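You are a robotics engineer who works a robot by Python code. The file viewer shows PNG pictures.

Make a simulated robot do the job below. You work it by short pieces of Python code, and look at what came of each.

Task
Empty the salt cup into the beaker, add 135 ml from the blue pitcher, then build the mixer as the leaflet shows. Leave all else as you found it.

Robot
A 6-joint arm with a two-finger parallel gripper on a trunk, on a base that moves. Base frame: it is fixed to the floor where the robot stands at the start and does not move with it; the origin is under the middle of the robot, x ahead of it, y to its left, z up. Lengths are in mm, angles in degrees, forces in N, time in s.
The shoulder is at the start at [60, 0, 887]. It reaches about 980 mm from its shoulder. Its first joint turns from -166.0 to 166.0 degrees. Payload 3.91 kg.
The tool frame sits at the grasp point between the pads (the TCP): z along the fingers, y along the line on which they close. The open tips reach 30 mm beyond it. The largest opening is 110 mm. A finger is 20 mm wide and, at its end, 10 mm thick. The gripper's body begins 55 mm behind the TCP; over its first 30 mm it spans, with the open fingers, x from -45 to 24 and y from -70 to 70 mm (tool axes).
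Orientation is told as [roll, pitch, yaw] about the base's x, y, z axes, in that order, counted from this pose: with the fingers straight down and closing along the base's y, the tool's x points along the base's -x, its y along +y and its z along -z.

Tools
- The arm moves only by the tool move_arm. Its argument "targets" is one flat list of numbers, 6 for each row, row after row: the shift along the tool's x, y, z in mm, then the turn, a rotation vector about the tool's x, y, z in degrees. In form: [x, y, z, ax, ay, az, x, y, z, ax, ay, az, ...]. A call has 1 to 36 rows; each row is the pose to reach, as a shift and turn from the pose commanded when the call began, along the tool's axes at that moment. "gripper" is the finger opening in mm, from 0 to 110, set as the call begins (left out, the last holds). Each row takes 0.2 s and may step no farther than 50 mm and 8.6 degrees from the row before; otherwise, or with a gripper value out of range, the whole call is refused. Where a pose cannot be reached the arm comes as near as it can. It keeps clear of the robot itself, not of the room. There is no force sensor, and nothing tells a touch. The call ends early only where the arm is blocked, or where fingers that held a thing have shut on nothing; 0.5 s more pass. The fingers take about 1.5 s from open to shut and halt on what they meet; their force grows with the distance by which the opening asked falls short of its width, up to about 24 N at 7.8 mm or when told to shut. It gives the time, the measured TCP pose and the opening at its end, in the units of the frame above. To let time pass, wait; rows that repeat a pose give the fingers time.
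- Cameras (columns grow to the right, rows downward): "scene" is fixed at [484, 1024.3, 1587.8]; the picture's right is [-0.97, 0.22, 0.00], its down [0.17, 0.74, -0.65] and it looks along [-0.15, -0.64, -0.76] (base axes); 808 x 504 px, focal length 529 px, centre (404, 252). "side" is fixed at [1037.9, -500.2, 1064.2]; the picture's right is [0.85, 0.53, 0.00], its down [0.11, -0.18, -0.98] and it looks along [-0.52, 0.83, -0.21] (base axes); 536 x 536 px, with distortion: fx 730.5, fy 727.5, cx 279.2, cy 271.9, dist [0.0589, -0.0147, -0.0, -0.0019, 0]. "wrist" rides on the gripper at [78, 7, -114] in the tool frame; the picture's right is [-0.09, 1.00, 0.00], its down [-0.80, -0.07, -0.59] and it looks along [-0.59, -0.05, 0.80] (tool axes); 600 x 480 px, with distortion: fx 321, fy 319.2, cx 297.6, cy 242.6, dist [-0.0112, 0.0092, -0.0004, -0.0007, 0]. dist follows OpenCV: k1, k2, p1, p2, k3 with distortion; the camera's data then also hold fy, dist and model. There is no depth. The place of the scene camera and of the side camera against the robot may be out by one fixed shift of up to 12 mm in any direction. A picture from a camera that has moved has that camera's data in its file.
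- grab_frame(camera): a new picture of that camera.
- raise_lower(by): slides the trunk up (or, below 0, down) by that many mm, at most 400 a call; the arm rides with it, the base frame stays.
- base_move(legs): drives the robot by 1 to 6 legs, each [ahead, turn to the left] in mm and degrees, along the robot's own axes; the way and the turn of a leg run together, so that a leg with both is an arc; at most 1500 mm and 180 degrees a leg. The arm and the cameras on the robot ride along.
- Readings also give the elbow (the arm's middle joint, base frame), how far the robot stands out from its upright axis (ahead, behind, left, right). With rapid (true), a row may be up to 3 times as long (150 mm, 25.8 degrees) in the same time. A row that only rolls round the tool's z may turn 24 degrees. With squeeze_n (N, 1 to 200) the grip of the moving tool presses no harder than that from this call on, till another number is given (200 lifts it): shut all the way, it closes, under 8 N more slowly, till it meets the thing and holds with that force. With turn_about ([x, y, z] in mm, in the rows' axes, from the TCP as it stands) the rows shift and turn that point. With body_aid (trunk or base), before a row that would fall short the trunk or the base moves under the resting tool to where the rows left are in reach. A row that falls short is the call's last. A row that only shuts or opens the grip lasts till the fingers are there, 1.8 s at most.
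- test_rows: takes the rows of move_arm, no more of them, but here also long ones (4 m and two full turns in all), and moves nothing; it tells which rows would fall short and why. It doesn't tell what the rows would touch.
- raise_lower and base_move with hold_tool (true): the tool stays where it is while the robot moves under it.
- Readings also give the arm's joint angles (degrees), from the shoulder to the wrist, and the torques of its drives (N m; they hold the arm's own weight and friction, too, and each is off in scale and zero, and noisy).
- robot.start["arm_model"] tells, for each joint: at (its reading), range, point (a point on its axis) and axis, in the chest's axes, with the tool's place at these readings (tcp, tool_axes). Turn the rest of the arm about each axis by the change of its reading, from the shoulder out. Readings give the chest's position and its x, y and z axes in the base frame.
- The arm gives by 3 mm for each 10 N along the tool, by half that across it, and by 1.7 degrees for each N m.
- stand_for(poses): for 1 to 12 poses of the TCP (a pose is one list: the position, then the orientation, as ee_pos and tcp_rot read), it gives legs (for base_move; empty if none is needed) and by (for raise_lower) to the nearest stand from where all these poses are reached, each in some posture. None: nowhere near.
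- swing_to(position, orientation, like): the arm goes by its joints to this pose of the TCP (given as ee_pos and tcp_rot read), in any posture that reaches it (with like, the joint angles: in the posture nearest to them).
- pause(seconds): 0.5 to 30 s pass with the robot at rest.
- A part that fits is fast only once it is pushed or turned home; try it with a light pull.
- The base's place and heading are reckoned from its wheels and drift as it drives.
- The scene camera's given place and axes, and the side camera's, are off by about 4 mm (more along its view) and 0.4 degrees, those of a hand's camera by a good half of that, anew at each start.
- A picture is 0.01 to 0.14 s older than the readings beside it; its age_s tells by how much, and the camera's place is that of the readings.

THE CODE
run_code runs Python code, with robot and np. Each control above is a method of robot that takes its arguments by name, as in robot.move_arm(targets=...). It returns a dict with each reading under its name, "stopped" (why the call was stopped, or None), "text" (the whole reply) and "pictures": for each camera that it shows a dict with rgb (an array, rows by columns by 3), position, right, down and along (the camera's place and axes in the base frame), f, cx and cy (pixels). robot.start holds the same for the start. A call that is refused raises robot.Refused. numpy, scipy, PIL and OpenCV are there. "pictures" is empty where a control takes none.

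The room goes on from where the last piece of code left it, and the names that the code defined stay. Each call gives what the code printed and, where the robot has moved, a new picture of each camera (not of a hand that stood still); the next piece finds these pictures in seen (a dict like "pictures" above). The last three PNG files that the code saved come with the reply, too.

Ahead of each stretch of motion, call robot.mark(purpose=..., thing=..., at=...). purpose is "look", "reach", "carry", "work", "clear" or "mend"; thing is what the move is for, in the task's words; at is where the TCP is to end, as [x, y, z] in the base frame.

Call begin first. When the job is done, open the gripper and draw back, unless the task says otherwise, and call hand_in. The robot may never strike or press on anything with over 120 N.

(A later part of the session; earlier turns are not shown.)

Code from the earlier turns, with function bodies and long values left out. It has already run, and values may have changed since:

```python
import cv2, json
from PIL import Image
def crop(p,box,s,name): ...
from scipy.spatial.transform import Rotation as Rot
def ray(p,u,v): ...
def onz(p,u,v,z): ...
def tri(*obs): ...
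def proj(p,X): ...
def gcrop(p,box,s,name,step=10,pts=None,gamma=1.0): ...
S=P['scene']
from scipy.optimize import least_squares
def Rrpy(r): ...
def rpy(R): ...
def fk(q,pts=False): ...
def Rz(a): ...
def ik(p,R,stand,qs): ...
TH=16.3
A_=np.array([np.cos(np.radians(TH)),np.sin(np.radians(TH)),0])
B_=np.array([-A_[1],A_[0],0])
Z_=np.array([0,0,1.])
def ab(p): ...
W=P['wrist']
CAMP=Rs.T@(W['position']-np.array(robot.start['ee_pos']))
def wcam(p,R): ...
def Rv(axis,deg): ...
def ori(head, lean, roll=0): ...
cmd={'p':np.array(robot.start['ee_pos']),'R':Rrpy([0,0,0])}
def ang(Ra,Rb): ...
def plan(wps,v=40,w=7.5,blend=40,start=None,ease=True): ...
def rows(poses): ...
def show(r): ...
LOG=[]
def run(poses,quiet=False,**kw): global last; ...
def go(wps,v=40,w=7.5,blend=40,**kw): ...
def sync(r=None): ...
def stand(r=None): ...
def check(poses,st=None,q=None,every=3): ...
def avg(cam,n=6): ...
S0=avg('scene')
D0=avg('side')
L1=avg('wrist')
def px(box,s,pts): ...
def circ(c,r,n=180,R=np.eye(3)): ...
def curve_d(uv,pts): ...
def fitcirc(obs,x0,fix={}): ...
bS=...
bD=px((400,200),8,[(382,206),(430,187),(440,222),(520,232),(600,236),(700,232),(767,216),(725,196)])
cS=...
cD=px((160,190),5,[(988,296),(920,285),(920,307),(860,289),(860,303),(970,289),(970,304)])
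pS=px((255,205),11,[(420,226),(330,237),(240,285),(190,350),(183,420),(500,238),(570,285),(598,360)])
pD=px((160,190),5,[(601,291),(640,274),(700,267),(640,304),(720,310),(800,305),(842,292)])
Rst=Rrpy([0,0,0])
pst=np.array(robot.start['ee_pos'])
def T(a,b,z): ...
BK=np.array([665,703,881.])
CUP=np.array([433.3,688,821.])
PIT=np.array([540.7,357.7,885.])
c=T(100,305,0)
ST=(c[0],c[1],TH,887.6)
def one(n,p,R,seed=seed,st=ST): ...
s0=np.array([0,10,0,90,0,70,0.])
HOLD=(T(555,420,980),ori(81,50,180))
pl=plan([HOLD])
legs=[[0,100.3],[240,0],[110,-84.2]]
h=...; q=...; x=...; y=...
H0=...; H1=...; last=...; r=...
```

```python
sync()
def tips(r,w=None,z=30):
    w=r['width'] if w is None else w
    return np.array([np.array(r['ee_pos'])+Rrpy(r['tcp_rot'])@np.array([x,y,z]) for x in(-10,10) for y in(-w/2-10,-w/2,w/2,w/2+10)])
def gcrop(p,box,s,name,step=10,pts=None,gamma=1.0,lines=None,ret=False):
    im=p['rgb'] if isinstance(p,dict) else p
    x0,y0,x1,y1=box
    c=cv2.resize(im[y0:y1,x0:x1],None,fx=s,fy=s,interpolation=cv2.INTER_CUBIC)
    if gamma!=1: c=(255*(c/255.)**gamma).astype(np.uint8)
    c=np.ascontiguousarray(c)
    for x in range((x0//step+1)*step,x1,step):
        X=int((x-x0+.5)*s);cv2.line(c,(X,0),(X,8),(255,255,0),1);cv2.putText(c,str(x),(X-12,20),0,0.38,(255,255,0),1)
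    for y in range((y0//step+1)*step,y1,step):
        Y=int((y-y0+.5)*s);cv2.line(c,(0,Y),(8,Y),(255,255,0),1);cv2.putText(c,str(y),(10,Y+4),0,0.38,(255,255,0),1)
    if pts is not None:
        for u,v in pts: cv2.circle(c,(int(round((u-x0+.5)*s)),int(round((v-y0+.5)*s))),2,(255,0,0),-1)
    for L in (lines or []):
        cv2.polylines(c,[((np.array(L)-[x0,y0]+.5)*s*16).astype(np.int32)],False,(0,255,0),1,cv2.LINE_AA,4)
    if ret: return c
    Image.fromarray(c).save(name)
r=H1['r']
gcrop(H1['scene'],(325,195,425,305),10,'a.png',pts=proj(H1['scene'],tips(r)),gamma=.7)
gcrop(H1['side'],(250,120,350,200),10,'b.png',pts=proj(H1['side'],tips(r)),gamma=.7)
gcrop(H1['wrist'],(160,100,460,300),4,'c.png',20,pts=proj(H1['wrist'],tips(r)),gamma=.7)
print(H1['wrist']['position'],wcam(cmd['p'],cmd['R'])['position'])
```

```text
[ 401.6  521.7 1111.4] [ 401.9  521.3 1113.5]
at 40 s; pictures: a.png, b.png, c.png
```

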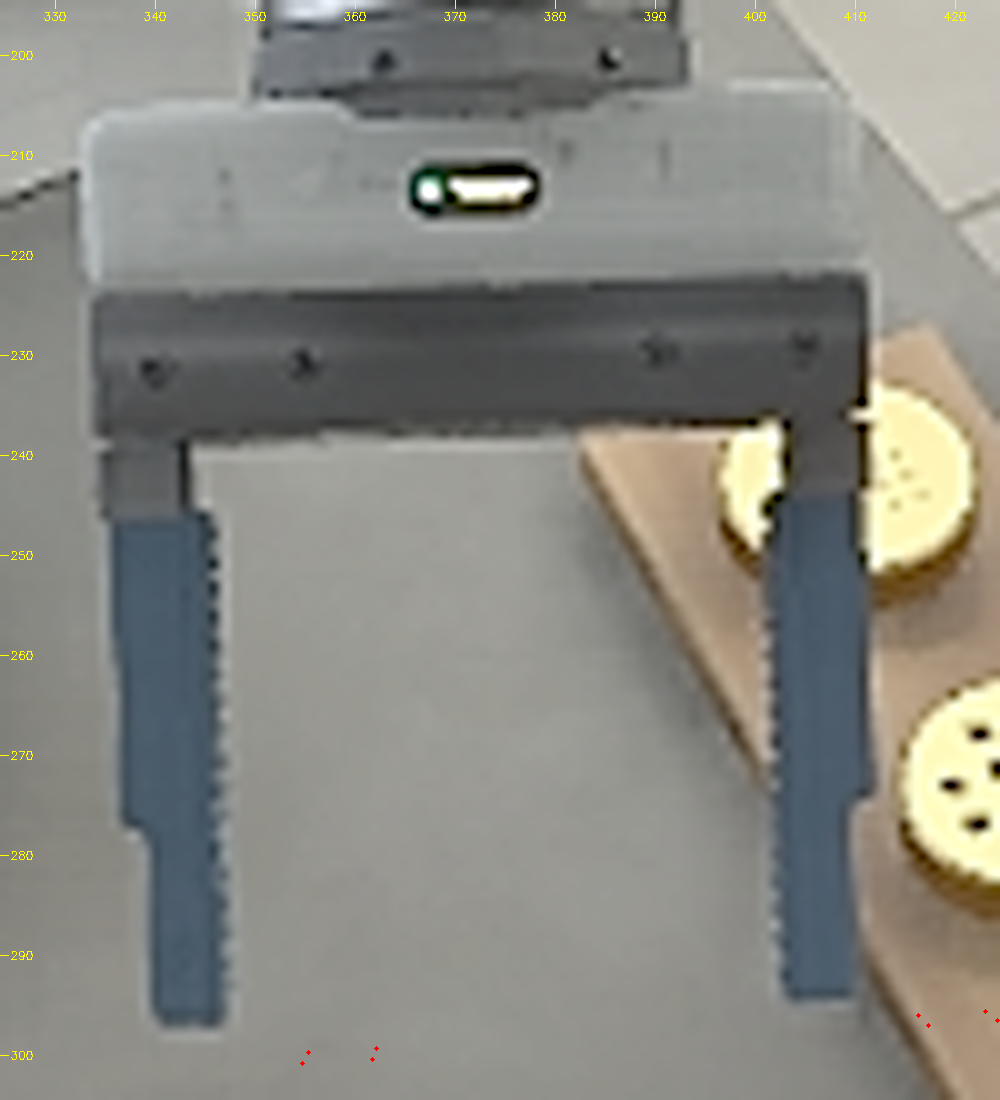

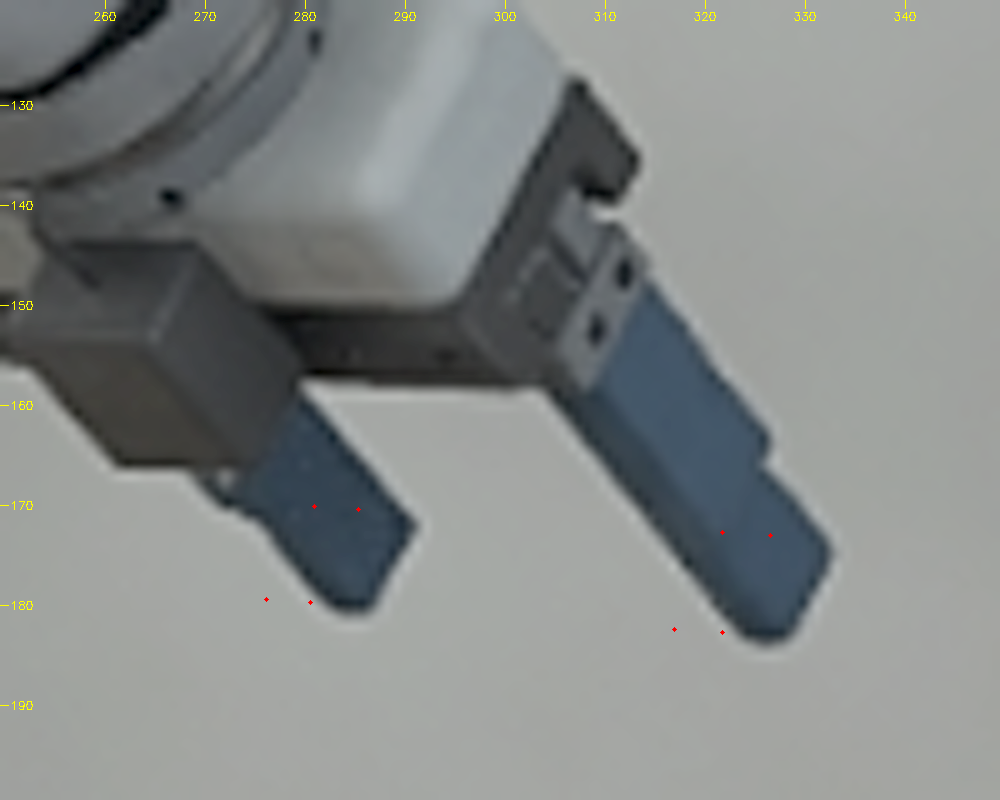

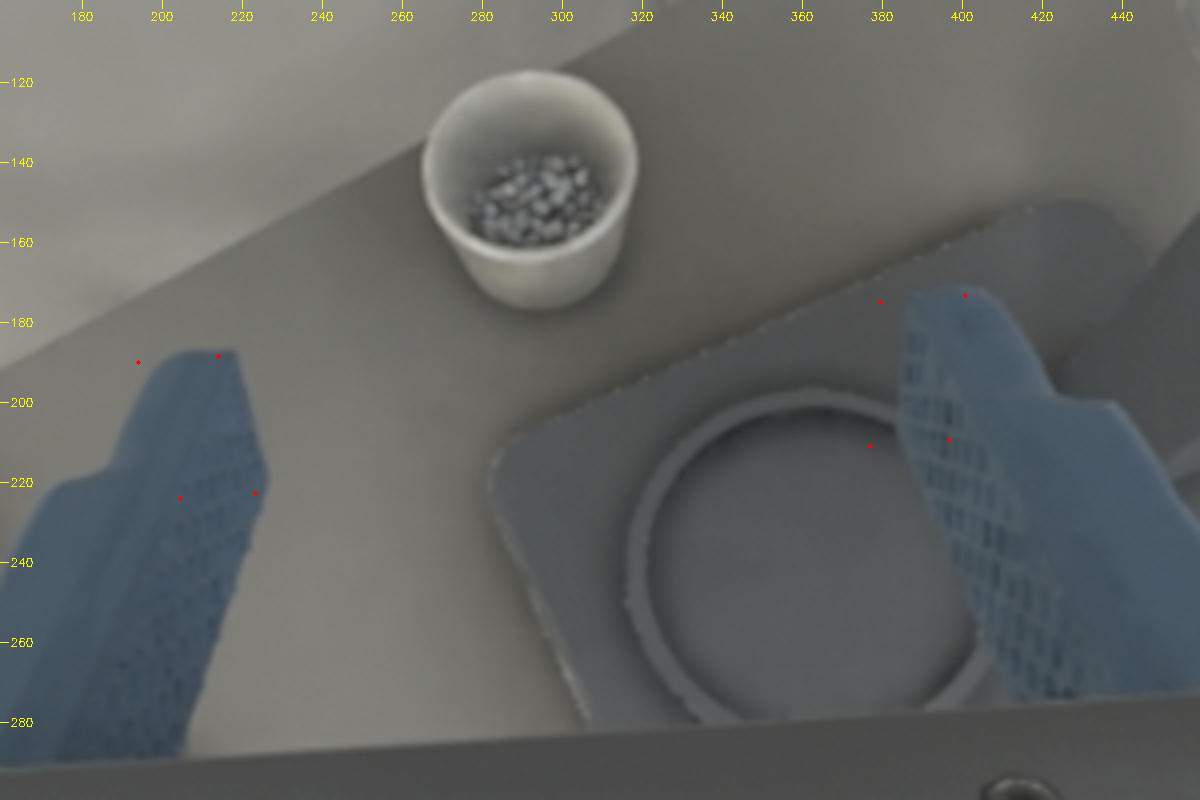

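```python
gcrop(H1['wrist'],(430,0,600,200),6,'a.png',20,gamma=.7)
gcrop(H1['wrist'],(40,200,170,300),8,'b.png',20,gamma=.7)
gcrop(S0,(265,310,405,425),8,'c.png',20,gamma=.6)
```

```text
at 40 s; pictures: a.png, b.png, c.png
```

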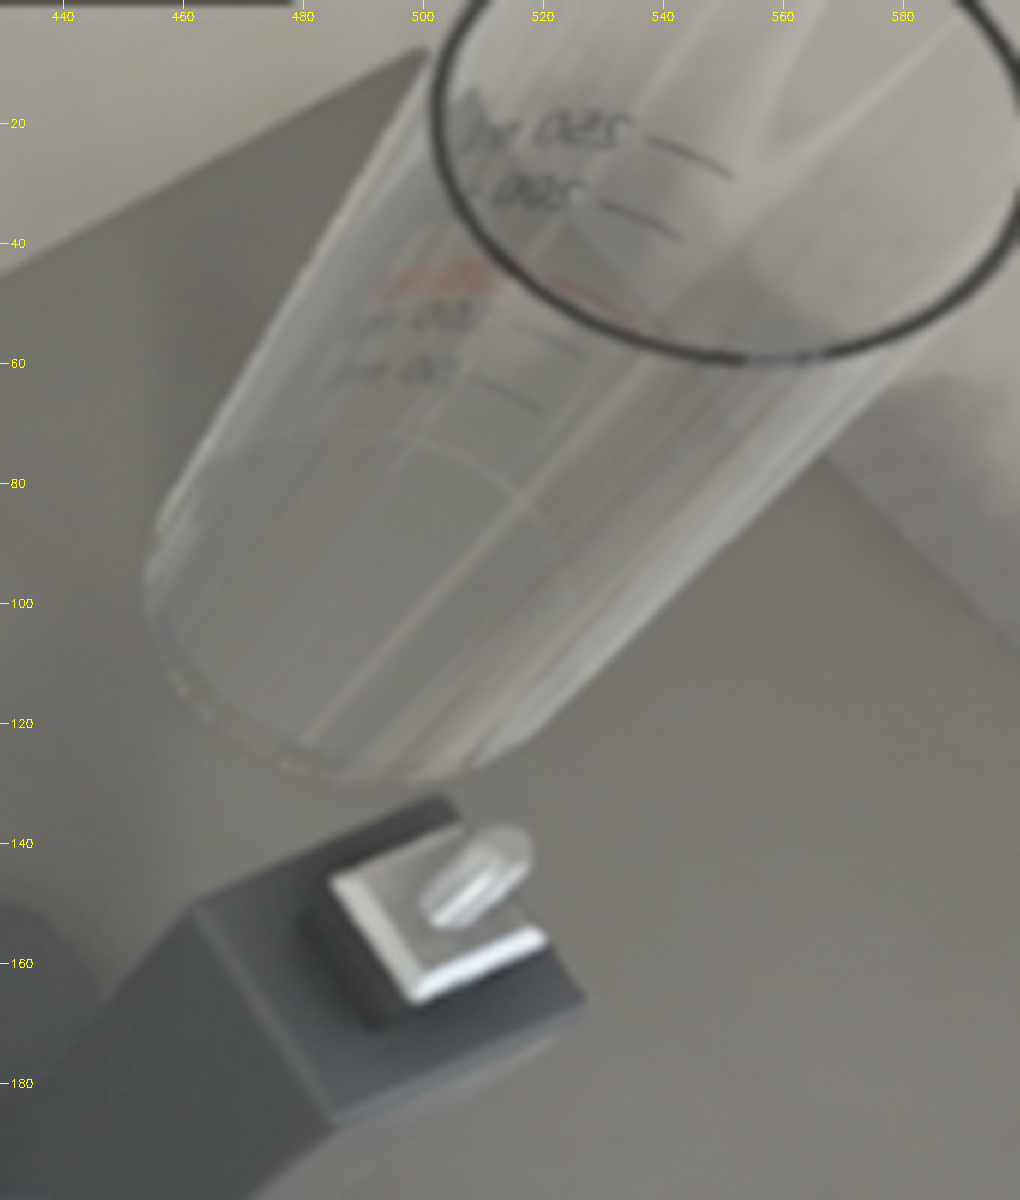

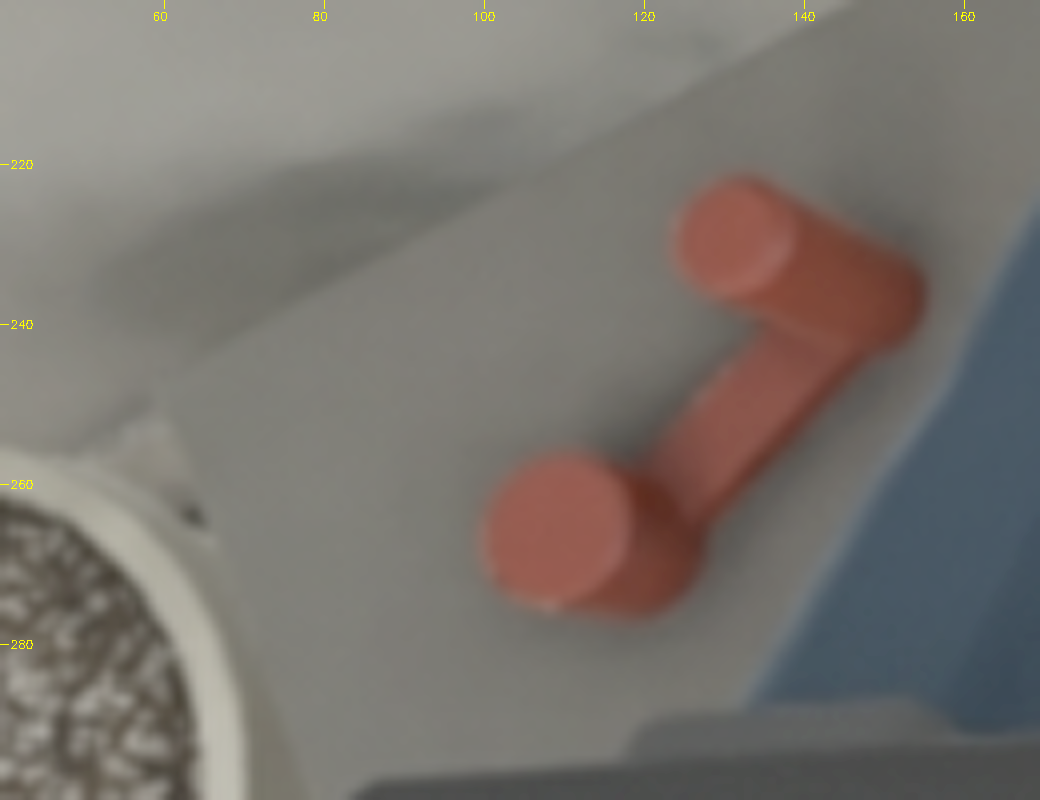

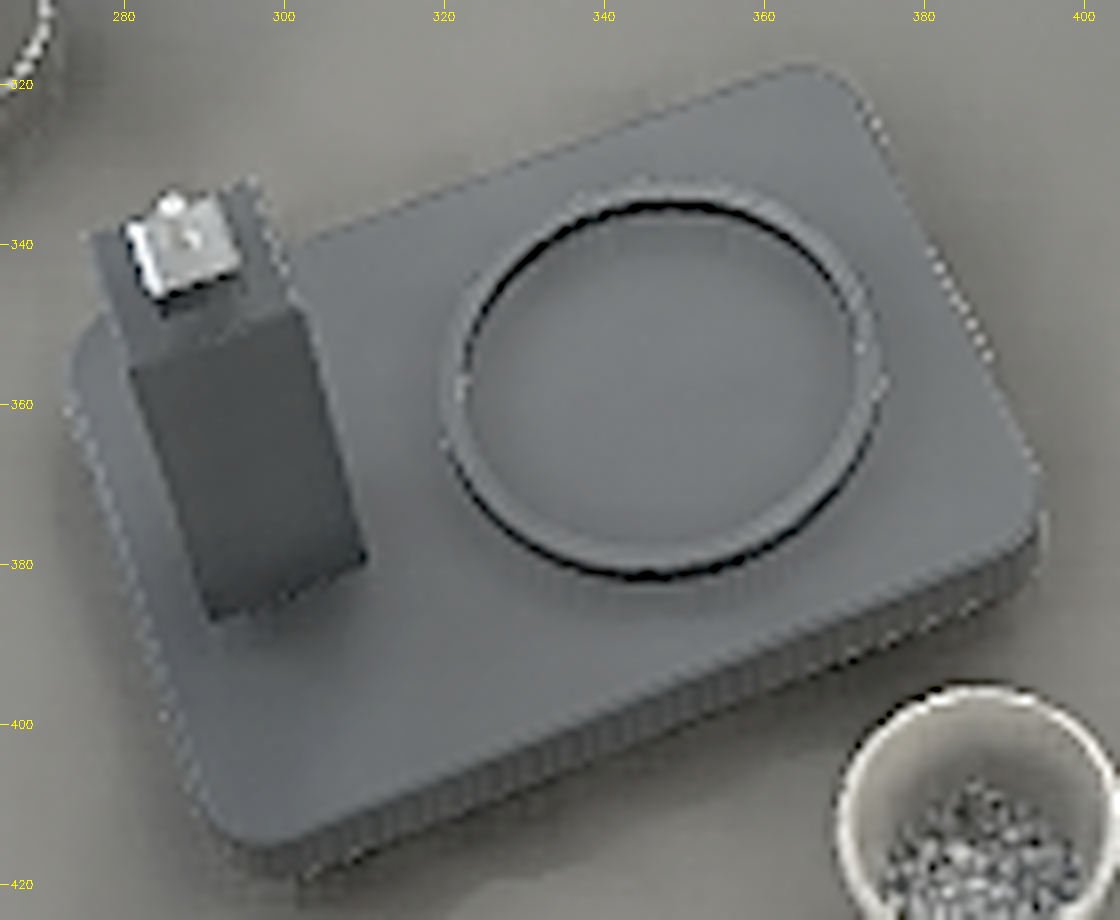

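```python
np.set_printoptions(precision=2,suppress=True,linewidth=150)
def cmat(p): return np.stack([p['right'],p['down'],p['along']],1)
for nm,c,r,cp in [('start',W,robot.start,(np.array([-65,391.4,944.2]),Rrpy([0,0,0]))),('L1',L1,LOG[0][0],LOG[0][1:]),('H0',H0['wrist'],H0['r'],LOG[1][1:]),('H1',H1['wrist'],H1['r'],None)]:
    R=Rrpy(r['tcp_rot']);print(nm,'read',R.T@(c['position']-r['ee_pos']),Rot.from_matrix(R.T@cmat(c)).as_euler('zyx',degrees=True))
    if cp: print('   cmd ',cp[1].T@(c['position']-cp[0]),Rot.from_matrix(cp[1].T@cmat(c)).as_euler('zyx',degrees=True))
    p,Rf=fk(r['joint angles']);Rc=np.array(r['chest axes']).T;p=Rc@p+r['chest position'];Rf=Rc@Rf
    print('   fk  ',Rf.T@(c['position']-p),Rot.from_matrix(Rf.T@cmat(c)).as_euler('zyx',degrees=True))
g=robot.grab_frame(camera='wrist');print(g['text']);print({k:v for k,v in g['pictures']['wrist'].items() if k!='rgb'})
gcrop(H1['wrist'],(20,260,320,460),4,'a.png',20,gamma=.7)
gcrop(H1['wrist'],(300,250,600,450),4,'b.png',20,gamma=.7)
gcrop(D0,(360,195,400,245),20,'c.png',10,gamma=.7)
```

```text
start read [  79.2     7.   -113.04] [ 96.1  -36.21   3.55]
   cmd  [  79.2    7.9 -111.8] [ 96.11 -36.31   3.55]
   fk   [  79.3     7.98 -112.36] [ 96.1  -36.28   3.45]
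L1 read [  76.5     8.15 -113.79] [ 96.33 -36.24   3.77]
   cmd  [  77.02    7.8  -115.18] [ 96.08 -36.28   3.65]
   fk   [  77.87    8.87 -113.27] [ 96.36 -36.37   3.78]
H0 read [  77.87    5.55 -113.97] [ 96.09 -36.32   3.65]
   cmd  [  77.27    5.01 -113.74] [ 96.19 -36.61   3.73]
   fk   [  76.8     5.74 -112.93] [ 96.2  -36.37   3.68]
H1 read [  77.8     6.69 -111.39] [ 96.28 -36.36   3.65]
   fk   [  77.7     5.64 -112.58] [ 96.39 -36.33   3.75]
taken
{'position': array([ 401.6,  521.7, 1111.4]), 'right': array([ 0.98, -0.21, -0.07]), 'down': array([-0.22, -0.95, -0.23]), 'along': array([-0.01,  0.24, -0.97]), 'f': 321.0, 'cx': 297.6, 'cy': 242.6, 'fy': 319.2, 'dist': array([-0.01,  0.01, -0.  , -0.  ,  0.  ]), 'model': 'radial', 'age_s': 0.084}
at 40 s; pictures: a.png, b.png, c.png
```

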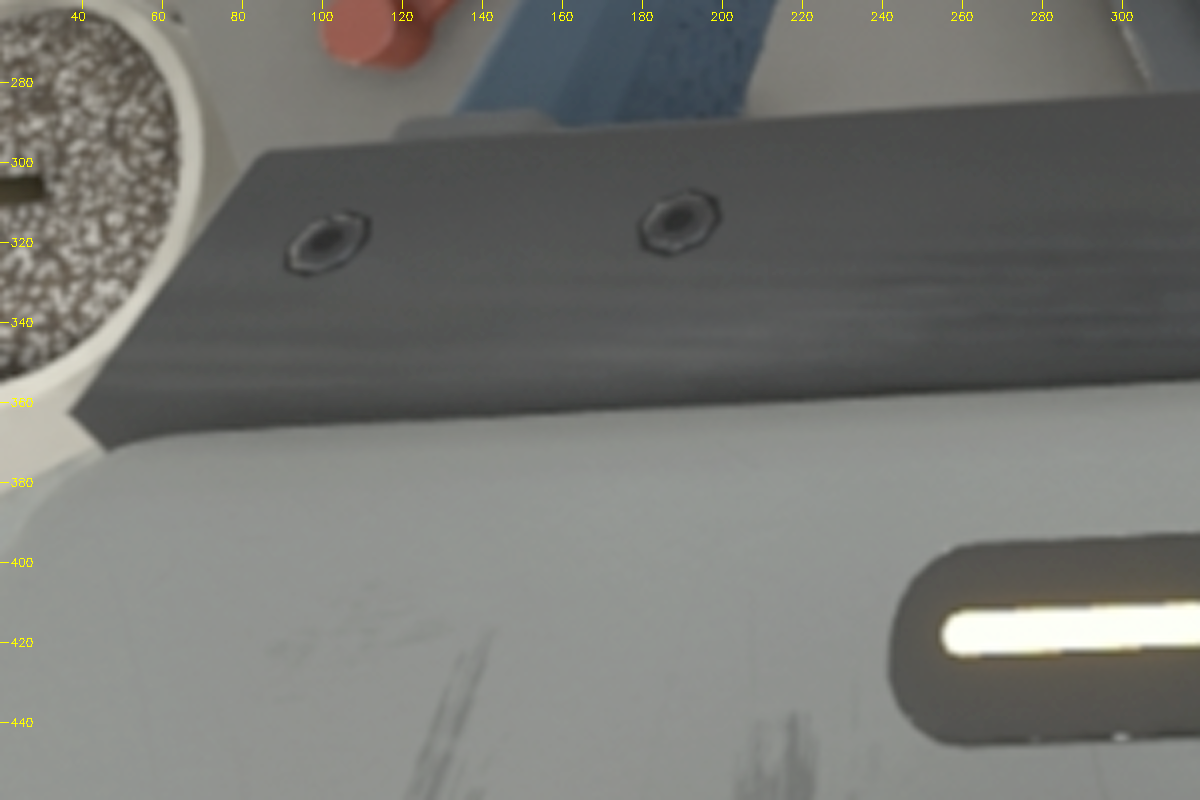

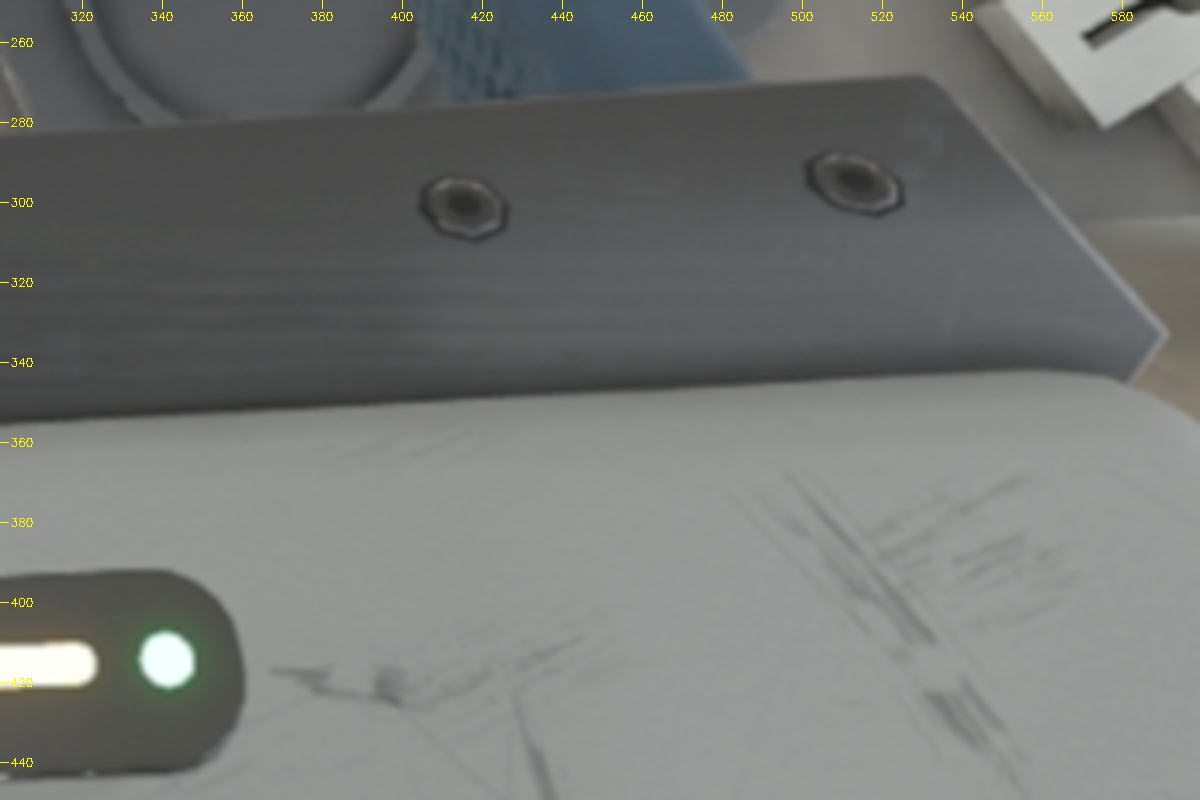

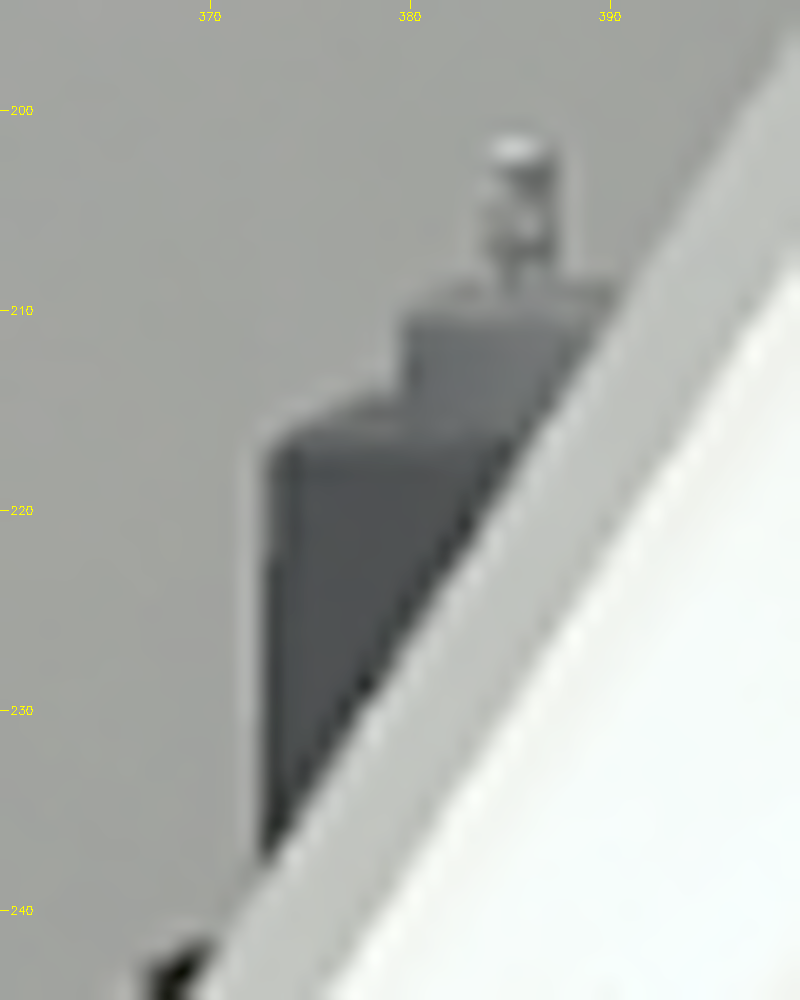

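```python
CAMP0=np.array([77.9,6.9,-113.6]);CAMR0=Rot.from_euler('zyx',[96.22,-36.33,3.66],degrees=True).as_matrix()
def proj(p,X):
    X=np.atleast_2d(np.array(X,float))-p['position']
    z=X@p['along'];x=X@p['right']/z;y=X@p['down']/z
    if p.get('dist') is not None:
        k1,k2,p1,p2,k3=p['dist'];r2=x*x+y*y;f=1+k1*r2+k2*r2*r2
        x,y=x*f+2*p1*x*y+p2*(r2+2*x*x),y*f+p1*(r2+2*y*y)+2*p2*x*y
    return np.stack([p['f']*x+p['cx'],p.get('fy',p['f'])*y+p['cy']],1)
V={};PRI={};OBS={};FR={}
def var(n,x0,sd=None):
    V[n]=np.array(x0,float);PRI[n]=(np.array(x0,float),np.broadcast_to(np.array(1e3 if sd is None else sd,float),len(x0)))
def rv(x): return cv2.Rodrigues(np.radians(np.array(x,float)))[0]
var('wc',np.zeros(6),[2.5]*3+[.3]*3);var('sc',np.zeros(6),[4]*3+[.4]*3);var('dc',np.zeros(6),[4]*3+[.4]*3);var('G',[-20,0,0,0],[40,40,12,2])
def snap(name,usecmd=True,n=4):
    f={c:avg(c,n if c=='wrist' else 2) for c in('scene','side','wrist')};f['r']=last;addframe(name,f,usecmd);return f
def addframe(name,f,usecmd=True):
    r=f['r'];c=f['wrist'];Rc=cmat(c)@CAMR0.T
    Rs=[Rrpy(r['tcp_rot']),Rc];R=Rot.from_matrix(Rs).mean().as_matrix()
    ps=[np.array(r['ee_pos']),c['position']-R@CAMP0]
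    if usecmd: ps.append(cmd['p'])
    f['p']=np.mean(ps,0);f['R']=R;f['w']=r['width'];f['cmd']=(cmd['p'].copy(),cmd['R'].copy());FR[name]=f;var('f_'+name,np.zeros(6),[.5]*3+[.1]*3)
def tool(name):
    f=FR[name];d=V['f_'+name];return f['p']+d[:3],rv(d[3:])@f['R']
def tw(name,X):
    p,R=tool(name);return np.array(X)@R.T+p
def mk(base,pos,M):
    c=dict(base);c['position']=pos;c['right'],c['down'],c['along']=M.T;return c
def wloc(): return mk(W,CAMP0+V['wc'][:3],rv(V['wc'][3:])@CAMR0)
def cam(k,name=None):
    if k=='w':
        p,R=tool(name);return mk(FR[name]['wrist'],p+R@(CAMP0+V['wc'][:3]),R@rv(V['wc'][3:])@CAMR0)
    b=(S0 if k=='s' else D0) if name is None else FR[name]['scene' if k=='s' else 'side'];d=V[k+'c'];g=V['G'];Rg=rv([0,0,g[3]]);o=np.array([450,550,850.])
    return mk(b,Rg@(b['position']+d[:3]-o)+o+g[:3],Rg@rv(d[3:])@cmat(b))
def wcam(p,R): return mk(W,np.array(p)+R@(CAMP0+V['wc'][:3]),R@rv(V['wc'][3:])@CAMR0)
def opt(key,k,name,fn,uv,sd=.6): OBS[key]=lambda:((proj(cam(k,name),fn())-np.array(uv))/sd).ravel()
def ocv(key,k,name,fn,uv,sd=.6): OBS[key]=lambda:curve_d(proj(cam(k,name),fn()),uv)/sd
def C(n): return lambda:circ(V[n][:3],V[n][3],91)
SD={}
def solve(names=None,keys=None,verbose=True):
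    names=names or list(V);keys=keys or list(OBS);sz=np.cumsum([0]+[len(V[n]) for n in names])
    def f(x):
        for i,n in enumerate(names):V[n]=x[sz[i]:sz[i+1]].copy()
        return np.concatenate([OBS[k]() for k in keys]+[(V[n]-PRI[n][0])/PRI[n][1] for n in names])
    s=least_squares(f,np.concatenate([V[n] for n in names]),loss='soft_l1',f_scale=2,x_scale='jac',max_nfev=25);f(s.x)
    sd=np.sqrt(np.diag(np.linalg.pinv(s.jac.T@s.jac)))
    for i,n in enumerate(names):
        SD[n]=sd[sz[i]:sz[i+1]]
        if verbose is True or (verbose and n in verbose): print(n,V[n],'+-',SD[n].round(1))
    print('rms>1:',{k:round(float(np.sqrt(np.mean(OBS[k]()**2))),1) for k in keys if np.sqrt(np.mean(OBS[k]()**2))>1})
addframe('H1',H1,False)
# gripper features
var('scr',[20,-62,26,47],[10,10,10,10]);var('rail',[20,55,-55,-75],[10]*4);var('led',[24,-87,7],[1,10,10]);var('tip',[0,30,10],[1,.5,.4])
scr=lambda:np.array([[V['scr'][0],y,V['scr'][1]] for y in(-V['scr'][3],-V['scr'][2],V['scr'][2],V['scr'][3])])
rail=lambda:np.array([[V['rail'][0],s*V['rail'][1],z] for z in V['rail'][2:] for s in(-1,1)])
led=lambda:np.array([[V['led'][0],0,V['led'][1]],[V['led'][0],V['led'][2],V['led'][1]]])
def tipc(w): return np.array([[x*V['tip'][2],s*(w/2+V['tip'][0]),V['tip'][1]] for x in(1,-1) for s in(-1,1)])
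def oloc(key,fn,uv,sd): OBS[key]=lambda:((proj(wloc(),fn())-np.array(uv))/sd).ravel()
oloc('w_scr',scr,px((20,260),4,[(326,241),(678,220)])+px((300,250),4,[(464,205),(855,181)]),.5)
oloc('w_rail',rail,px((20,260),4,[(262,151)])+px((300,250),4,[(927,73)])+px((20,260),4,[(68,412)])+px((300,250),4,[(1168,333)]),1)
oloc('w_led',led,[(302.5,416),(341.3,414.3)],1.2)
oloc('w_tip',lambda:tipc(79.9),px((160,100),4,[(235,350),(908,293),(269,485),(898,437)]),.8)
opt('s_scr','s','H1',lambda:tw('H1',scr()),px((325,195),10,[(805,347),(657,352),(305,364),(154,372)]),.4)
opt('s_rail','s','H1',lambda:tw('H1',rail()),px((325,195),10,[(868,418),(94,442),(866,274),(90,296)]),.8)
opt('s_led','s','H1',lambda:tw('H1',led()),px((325,195),10,[(474,188),(430,189)]),.4)
opt('s_tip','s','H1',lambda:tw('H1',[[9,-45,V['tip'][1]],[9,45,V['tip'][1]]]),px((325,195),10,[(818,1000),(190,1026)]),.5)
opt('d_tip','d','H1',lambda:tw('H1',np.array([tipc(79.9)[0],tipc(79.9)[2],[9,49,30],[-9,49,30]])),px((250,120),10,[(420,524),(370,615),(835,551),(788,644)]),.7)
# landmarks
var('cup',[413,688,821,25.7]);var('bk',[645,703,881,38.6]);var('zt',[780]);var('cupf',[21.2]);var('bkf',[39.5]);var('pit',[520,358,885,33.4]);var('pitf',[35])
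ocv('cupS','s',None,C('cup'),cS);ocv('cupD','d',None,C('cup'),cD);ocv('bkS','s',None,C('bk'),bS);ocv('bkD','d',None,C('bk'),bD);ocv('pitS','s',None,C('pit'),pS);ocv('pitD','d',None,C('pit'),pD)
ocv('cupH1','w','H1',C('cup'),px((160,100),4,[(532,75),(470,95),(430,150),(436,205),(480,246),(535,257),(590,241),(628,195),(632,145),(595,93)]))
ocv('bkH1','w','H1',C('bk'),px((430,0),6,[(483,3),(437,100),(465,210),(540,290),(650,345),(780,360),(900,333),(990,260),(1015,90),(965,3)]))
foot=lambda n:(lambda:circ([*V[n][:2],V['zt'][0]+.5],V[n+'f'][0],91))
ocv('cupfS','s',None,foot('cup'),px((355,385),14,[(455,730),(370,710),(300,645),(560,700),(630,625)]))
ocv('cupfH1','w','H1',foot('cup'),px((160,100),4,[(540,308),(500,299),(580,297),(605,275)]))
var('hub',[203,616,802]);var('grip',[242,640,815]);var('tc',[138,654]);var('tc2',[705,825])
opt('hubS','s',None,lambda:[V['hub'],V['grip']],px((340,180),4,[(642,682),(588,734)]))
opt('hubD','d',None,lambda:[V['hub'],V['grip']],px((160,190),5,[(329,333),(446,288)]))
opt('hubH1','w','H1',lambda:[V['hub'],V['grip']],px((40,200),8,[(556,530),(733,236)]))
opt('tcS','s',None,lambda:[*V['tc'],V['zt'][0]],px((340,180),4,[(818,756)]));opt('tcH1','w','H1',lambda:[*V['tc'],V['zt'][0]],px((40,200),8,[(152,385)]),1)
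opt('tc2D','d',None,lambda:[*V['tc2'],V['zt'][0]],[(523,275)],1);opt('tc2H1','w','H1',lambda:[*V['tc2'],V['zt'][0]],px((430,0),6,[(424,44)]),1)
# post: x,y,yaw, z shoulder, half width, z square, half square, z stud
var('post',[540,585,9,901,15,911,8,924])
def sq(c,h,yaw,z): return np.array([c[0],c[1],z])+np.array([[1,1,0],[-1,1,0],[-1,-1,0],[1,-1,0]])*h@rv([0,0,yaw]).T
pc=lambda:sq(V['post'],V['post'][4],V['post'][2],V['post'][3]);ps=lambda:sq(V['post'],V['post'][6],V['post'][2],V['post'][5]);stud=lambda:np.array([*V['post'][:2],V['post'][7]])
opt('pcS','s',None,pc,px((265,310),8,[(130,372),(303,308),(253,178),(86,236)]))
opt('psS','s',None,ps,px((265,310),8,[(153,302),(243,267),(215,195),(126,226)]))
opt('pcH1','w','H1',pc,px((430,0),6,[(442,792),(190,906),(335,1127),(590,1001)]))
opt('psH1','w','H1',ps,px((430,0),6,[(462,820),(330,880),(413,1004),(548,940)]))
opt('stH1','w','H1',stud,px((430,0),6,[(508,852)]));opt('stS','s',None,stud,px((265,310),8,[(173,208)]));opt('stD','d',None,stud,px((360,195),20,[(520,148)]))
opt('pcD','d',None,lambda:[pc()[2],ps()[2]],px((360,195),20,[(262,442),(398,315)]))
var('blk',[603,147,808]);var('lb',[480,215]);var('pad',[556,176,905])
opt('blkS','s',None,lambda:[V['blk'],[*V['lb'],V['zt'][0]+2],V['pad']],px((220,0),5,[(139,990),(457,1099),(213,842)]))
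opt('blkD','d',None,lambda:[V['blk'],[*V['lb'],V['zt'][0]+2],V['pad']],px((160,190),5,[(569,814),(303,750),(458,334)]))
solve()
```

```text
wc [-1.04 -2.84  1.15 -0.01  0.14  0.05] +- [0.6 0.2 0.8 0.1 0.2 0.1]
sc [ 0.88 -0.41  0.25 -0.08  0.4   0.13] +- [3.7 3.8 3.3 0.2 0.2 0.2]
dc [-0.84  0.53 -0.43  0.06  0.09  0.09] +- [3.7 3.8 3.3 0.1 0.2 0.2]
G [-16.29  12.53  -1.59   0.96] +- [3.8 3.7 3.9 0.3]
f_H1 [-0.   -0.    0.   -0.   -0.03 -0.  ] +- [0.5 0.5 0.5 0.1 0.1 0.1]
scr [ 23.21 -63.86  25.17  45.88] +- [0.5 0.7 0.2 0.3]
rail [ 22.1   55.32 -54.67 -73.71] +- [0.6 0.5 0.8 0.8]
led [ 24.34 -87.85   6.38] +- [0.7 0.8 0.2]
tip [ 0.75 29.9   9.9 ] +- [0.3 0.5 0.2]
cup [411.02 699.01 821.5   25.87] +- [0.7 1.  1.  0.2]
bk [641.65 719.21 880.61  38.41] +- [1.1 1.  1.  0.2]
zt [780.42] +- [1.3]
cupf [20.99] +- [0.4]
bkf [39.5] +- [1000.]
pit [524.93 371.4  884.73  33.47] +- [1.2 1.6 1.  0.5]
pitf [35.] +- [1000.]
hub [200.03 618.36 798.37] +- [1.4 1.1 1.6]
grip [235.43 645.89 814.99] +- [1.2 1.1 1.4]
tc [132.82 657.87] +- [1.8 1.4]
tc2 [699.84 841.97] +- [1.8 2.3]
post [539.32 601.28  12.19 903.29  15.82 913.37   8.28 925.88] +- [0.7 0.7 0.6 0.9 0.2 0.8 0.1 0.9]
blk [613.41 161.41 807.08] +- [2.1 2.6 1.5]
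lb [487.36 228.77] +- [1.9 2.1]
pad [564.   190.72 905.  ] +- [1.9 2.5 1.3]
rms>1: {'pcH1': 1.9}
at 40 s; pictures: none, as the robot has not moved
```

```python
TH=17.6;A_=np.array([np.cos(np.radians(TH)),np.sin(np.radians(TH)),0]);B_=np.array([-A_[1],A_[0],0])
Rc=ori(81.5,50,180)
CUPG=np.array([*V['cup'][:2],814.])-16*Rc[:,2]
pl=plan([(CUPG-45*Rc[:,2]+[0,0,12],Rc),(CUPG,Rc)],v=32)
check(pl)
t=robot.test_rows(targets=rows(pl))['text'];print(t)
if 'fall short' not in t:
    robot.mark(purpose='reach',thing='salt cup',at=CUPG.tolist())
    run(pl);f=snap('C0')
    gcrop(f['wrist'],(180,80,440,290),4,'a.png',20,lines=[proj(cam('w','C0'),C('cup')()),proj(cam('w','C0'),foot('cup')())],gamma=.8)
```

```text
0 [400.76 566.84 969.04] [ -4.15  -4.38   0.   130.54  65.55  48.09  73.55]  dq 2
3 [402.92 622.26 902.1 ] [-12.56   5.36   0.   132.23  80.84  38.8   60.32]  dq 6
6 [407.83 677.66 835.37] [-19.52  17.09   0.   130.2   99.44  34.56  44.07]  dq 6
7 [409.21 686.89 824.28] [-20.52  19.16   0.   129.47 102.34  34.29  41.58]  dq 3
every row is in reach
t 41.6 pos [409.6, 687.4, 821.9] rot [0.1, 50.0, -98.5] w 79.8 q [-20.6, 19.5, 0.0, 129.5, 103.2, 34.2, 40.8] tq [0.53, -12.14, 0.07, -6.63, 0.48, 0.64, -0.03] stopped None | err [ 0.39  0.51 -2.38] 0.1
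at 42 s; pictures: scene, wrist, side, a.png
```

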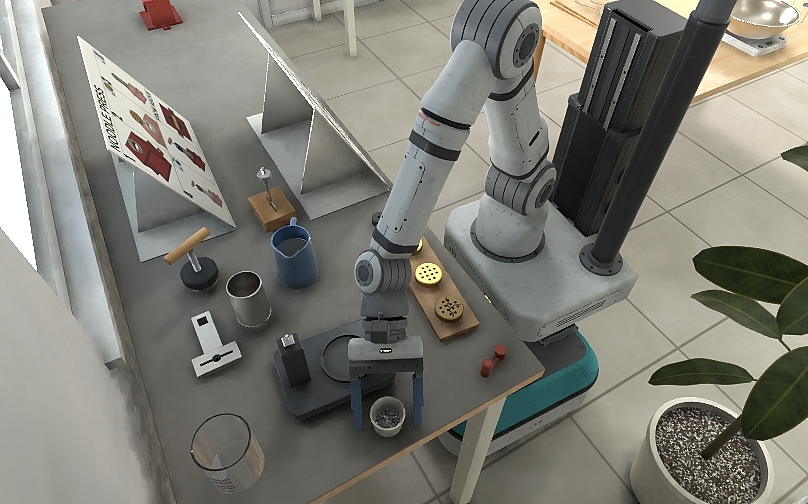

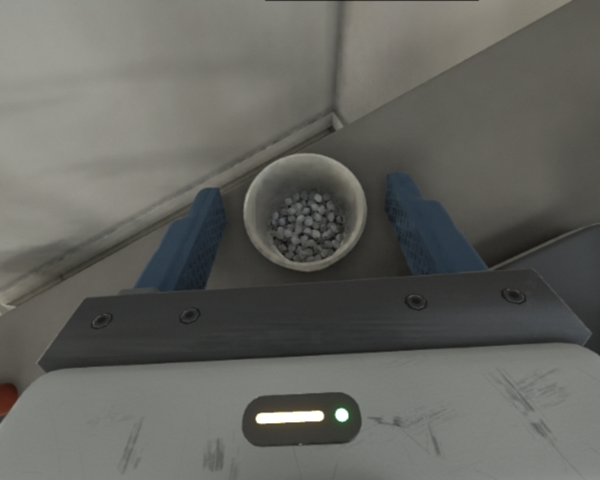

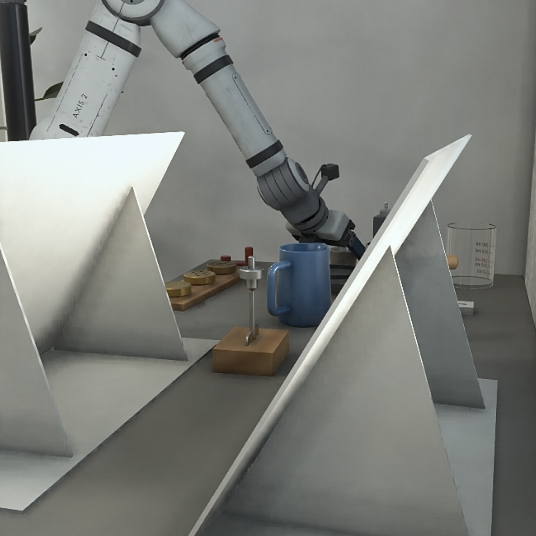

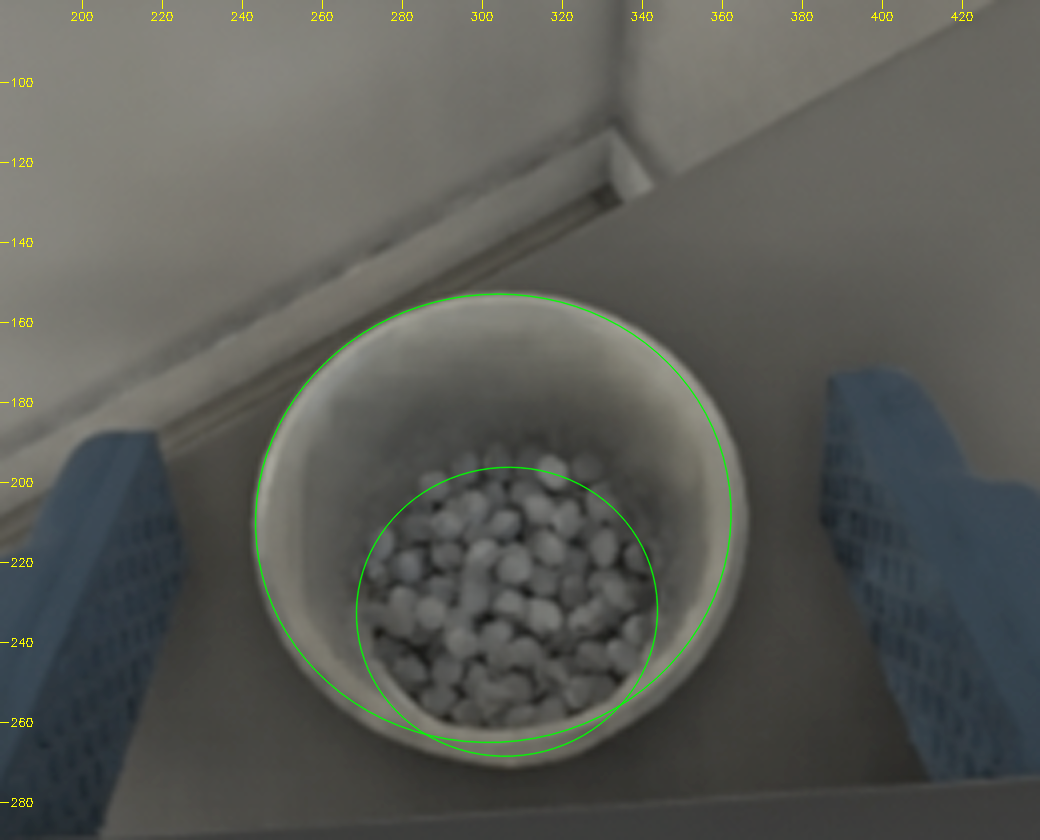

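```python
r=run([(cmd['p'],cmd['R'])],gripper=0,squeeze_n=16)
f=snap('C1')
gcrop(f['wrist'],(180,80,440,290),4,'a.png',20,lines=[proj(cam('w','C1'),C('cup')())],gamma=.8)
hv=lambda h:np.array([np.cos(np.radians(h)),np.sin(np.radians(h)),0])
LIPC=Rc.T@(V['cup'][:3]+26*hv(81.5)-CUPG)
BK=V['bk'][:3].copy();HP=117
def saltpose(t):
    R=ori(HP,50-t,180);h=np.interp(t,[0,30,50,70,90,130],[70,55,36,22,13,12]);s=np.interp(t,[0,50,90,130],[-5,-8,-10,-10])
    return BK+s*hv(HP)+[0,0,h]-R@LIPC,R
pl=plan([(CUPG+[0,5,75],Rc),(T(660,525,955),ori(95,42,180)),(T(770,480,958),ori(110,28,180)),saltpose(35)],v=32,w=6)
q=check(pl)
pl2=[saltpose(t) for t in np.arange(40,126,5)]
check(pl2,q=q)
print(robot.test_rows(targets=rows(pl+pl2))['text'])
```

```text
t 43.1 pos [409.8, 687.5, 822.4] rot [0.0, 50.0, -98.5] w 53.3 q [-20.6, 19.5, 0.0, 129.4, 103.0, 34.2, 41.0] tq [0.45, -10.79, 0.01, -6.55, 0.27, 0.5, 0.05] stopped None | err [ 0.59  0.61 -1.88] 0.0
0 [409.21 687.88 839.1 ] [-20.64  17.34   0.   128.88  98.96  33.78  45.79]  dq 5
3 [431.27 694.72 918.  ] [-19.23  12.38   0.   118.19  68.88  38.17  74.92]  dq 12
6 [504.65 697.1  955.45] [-15.44  21.35   0.    94.7   43.2   56.59  88.79]  dq 8
9 [591.73 690.41 957.27] [-13.3   35.39   0.    68.29  27.66  73.83  90.96]  dq 9
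12 [658.38 686.38 955.08] [-13.56  49.98   0.    39.97  14.99  89.63  91.56]  dq 7
0 [657.5  688.1  952.83] [-15.14  50.28   0.    39.16   9.98  90.    93.24]  dq 5
3 [654.32 694.34 946.04] [-20.04  51.99   0.    36.59  -4.96  92.12  97.93]  dq 5
6 [650.49 701.86 939.51] [-24.83  55.06   0.    33.47 -19.59  95.75 101.64]  dq 5
9 [646.33 710.02 934.21] [-29.15  59.56   0.    29.28 -33.9  100.73 103.57]  dq 5
12 [641.93 718.66 930.55] [-32.74  65.65   0.    23.22 -48.34 106.53 102.85]  dq 5
15 [637.71 726.95 926.48] [-35.42  75.2    0.    11.24 -64.35 112.7   96.96]  dq 6
17 [635.19 731.88 922.47] [-36.66  78.02   0.    11.23 -73.92 113.71  96.  ] ERR 2 dq 5
would fall short: row 31 (row 31: joint 5 at its end (1 is at the shoulder); short by 5.0 mm and 4.0 degrees; the last pose is in reach with the trunk moved by 50.0 mm; with body_aid the robot looks for a place from which the rows are in reach)
at 43 s; pictures: scene, wrist, side, a.png
```

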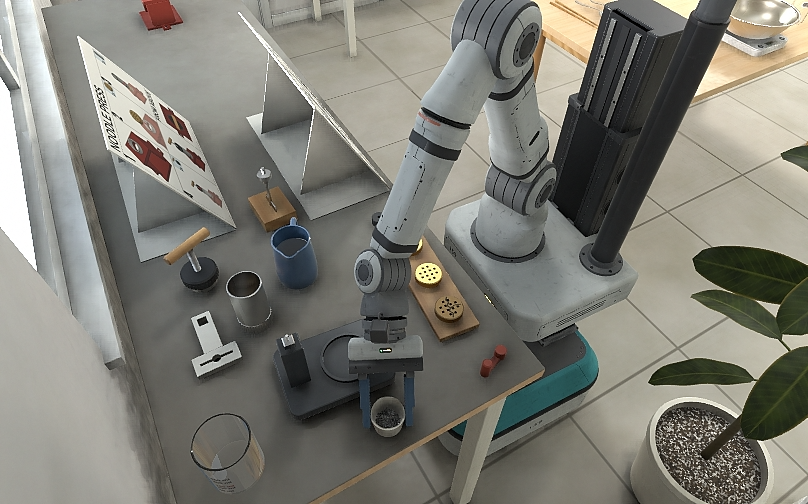

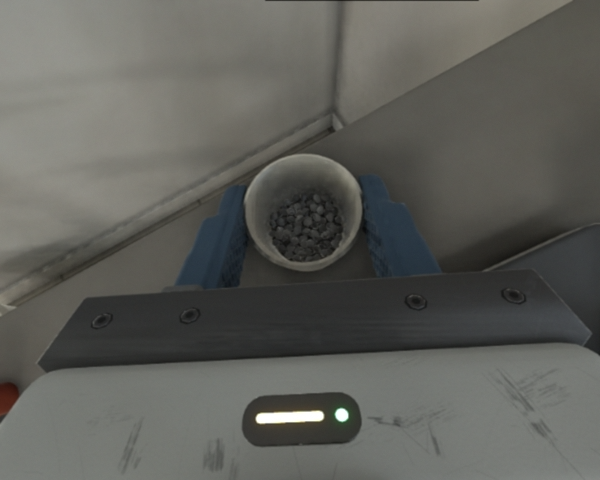

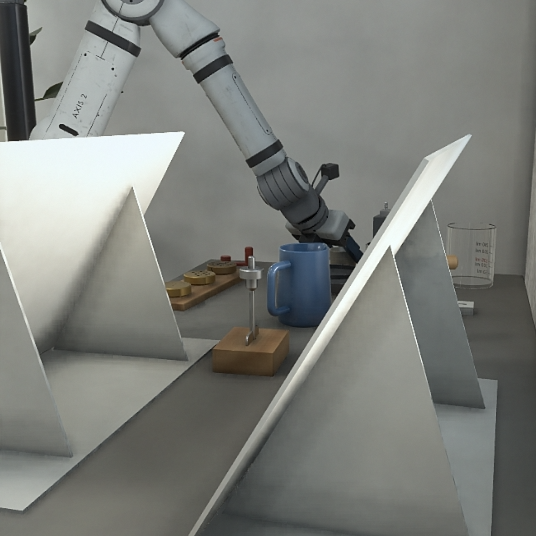

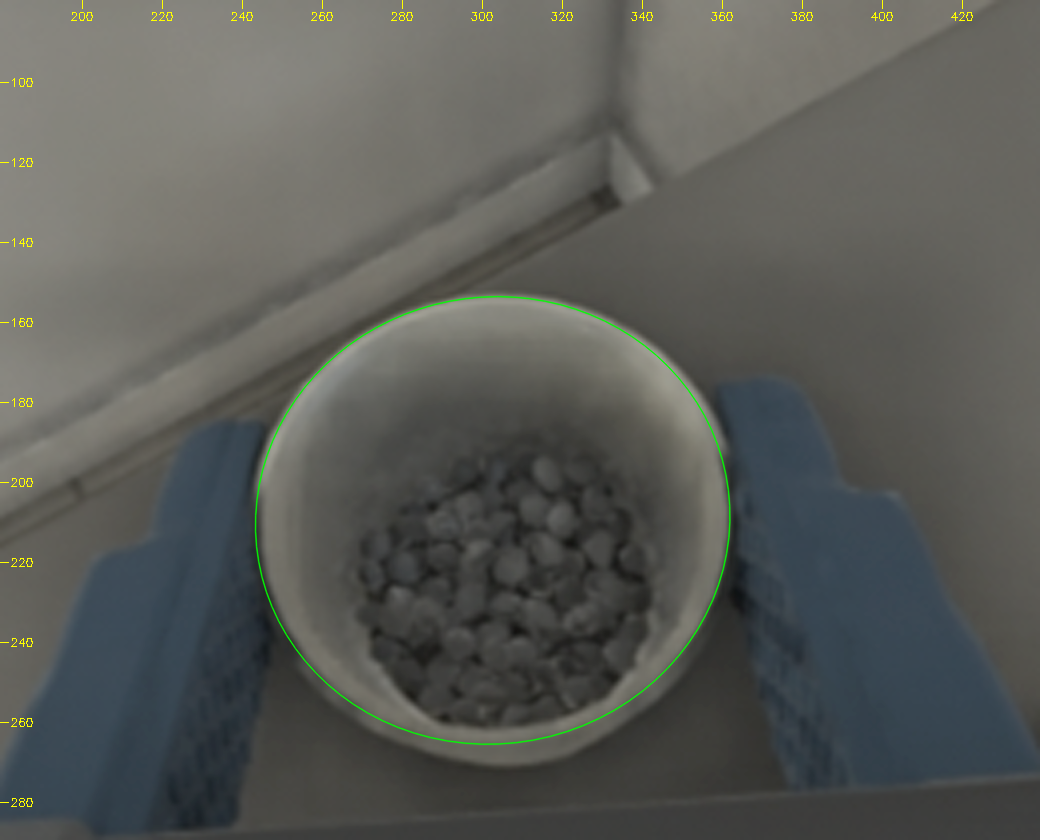

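```python
def saltpose(t):
    HP=np.interp(t,[35,60],[122,138])
    R=ori(HP,50-t,180);h=np.interp(t,[0,30,50,70,90,130],[70,55,36,22,13,12]);s=np.interp(t,[0,50,90,130],[-5,-8,-10,-10])
    return BK+s*hv(HP)+[0,0,h]-R@LIPC,R
pl=plan([(CUPG+[0,5,75],Rc),(T(660,525,955),ori(95,42,180)),(T(770,480,958),ori(112,28,180)),saltpose(35)],v=30,w=6)
q=check(pl,every=20)
pl2=[saltpose(t) for t in np.arange(40,131,5)]
check(pl2,q=q)
t=robot.test_rows(targets=rows(pl+pl2))['text'];print(t)
if 'fall short' not in t:
    robot.mark(purpose='carry',thing='salt cup',at=pl[-1][0].tolist())
    run(pl);f=snap('C2')
    cupl=(circ(V['cup'][:3],26)-CUPG)@Rc
    gcrop(f['wrist'],(160,20,460,290),4,'a.png',20,lines=[proj(cam('w','C2'),C('bk')()),proj(wloc(),cupl)],gamma=.8)
```

```text
0 [409.21 687.89 839.21] [-20.64  17.33   0.   128.88  98.93  33.78  45.82]  dq 5
12 [661.17 687.96 955.08] [-13.57  52.48   0.    35.19  14.99  93.11  87.33]  dq 8
0 [661.78 690.68 952.83] [-15.15  53.69   0.    32.61   9.99  94.51  85.72]  dq 5
3 [661.32 699.4  946.04] [-20.04  53.05   0.    34.54  -4.94  91.55  80.12]  dq 5
6 [656.12 706.18 939.51] [-24.9   49.41   0.    44.3  -19.93  83.77  83.69]  dq 5
9 [649.31 712.31 934.21] [-29.53  48.15   0.    51.29 -35.52  80.32  92.67]  dq 5
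12 [642.11 718.8  930.55] [-33.59  48.83   0.    56.18 -50.88  80.9  102.01]  dq 5
15 [635.19 725.02 926.48] [-36.72  51.13   0.    59.55 -65.28  84.64 110.35]  dq 5
18 [629.22 730.4  920.12] [-38.7   54.77   0.    61.67 -78.5   90.64 117.02]  dq 4
every row is in reach
t 46.2 pos [662.4, 689.1, 954.2] rot [-0.1, 15.1, -58.1] w 52.9 q [-13.6, 53.7, 0.0, 32.9, 15.2, 94.2, 87.8] tq [0.15, -20.69, -0.22, -9.91, 0.65, -0.03, 0.02] stopped None | err [ 1.23  1.14 -0.88] 0.16
at 46 s; pictures: scene, wrist, side, a.png
```

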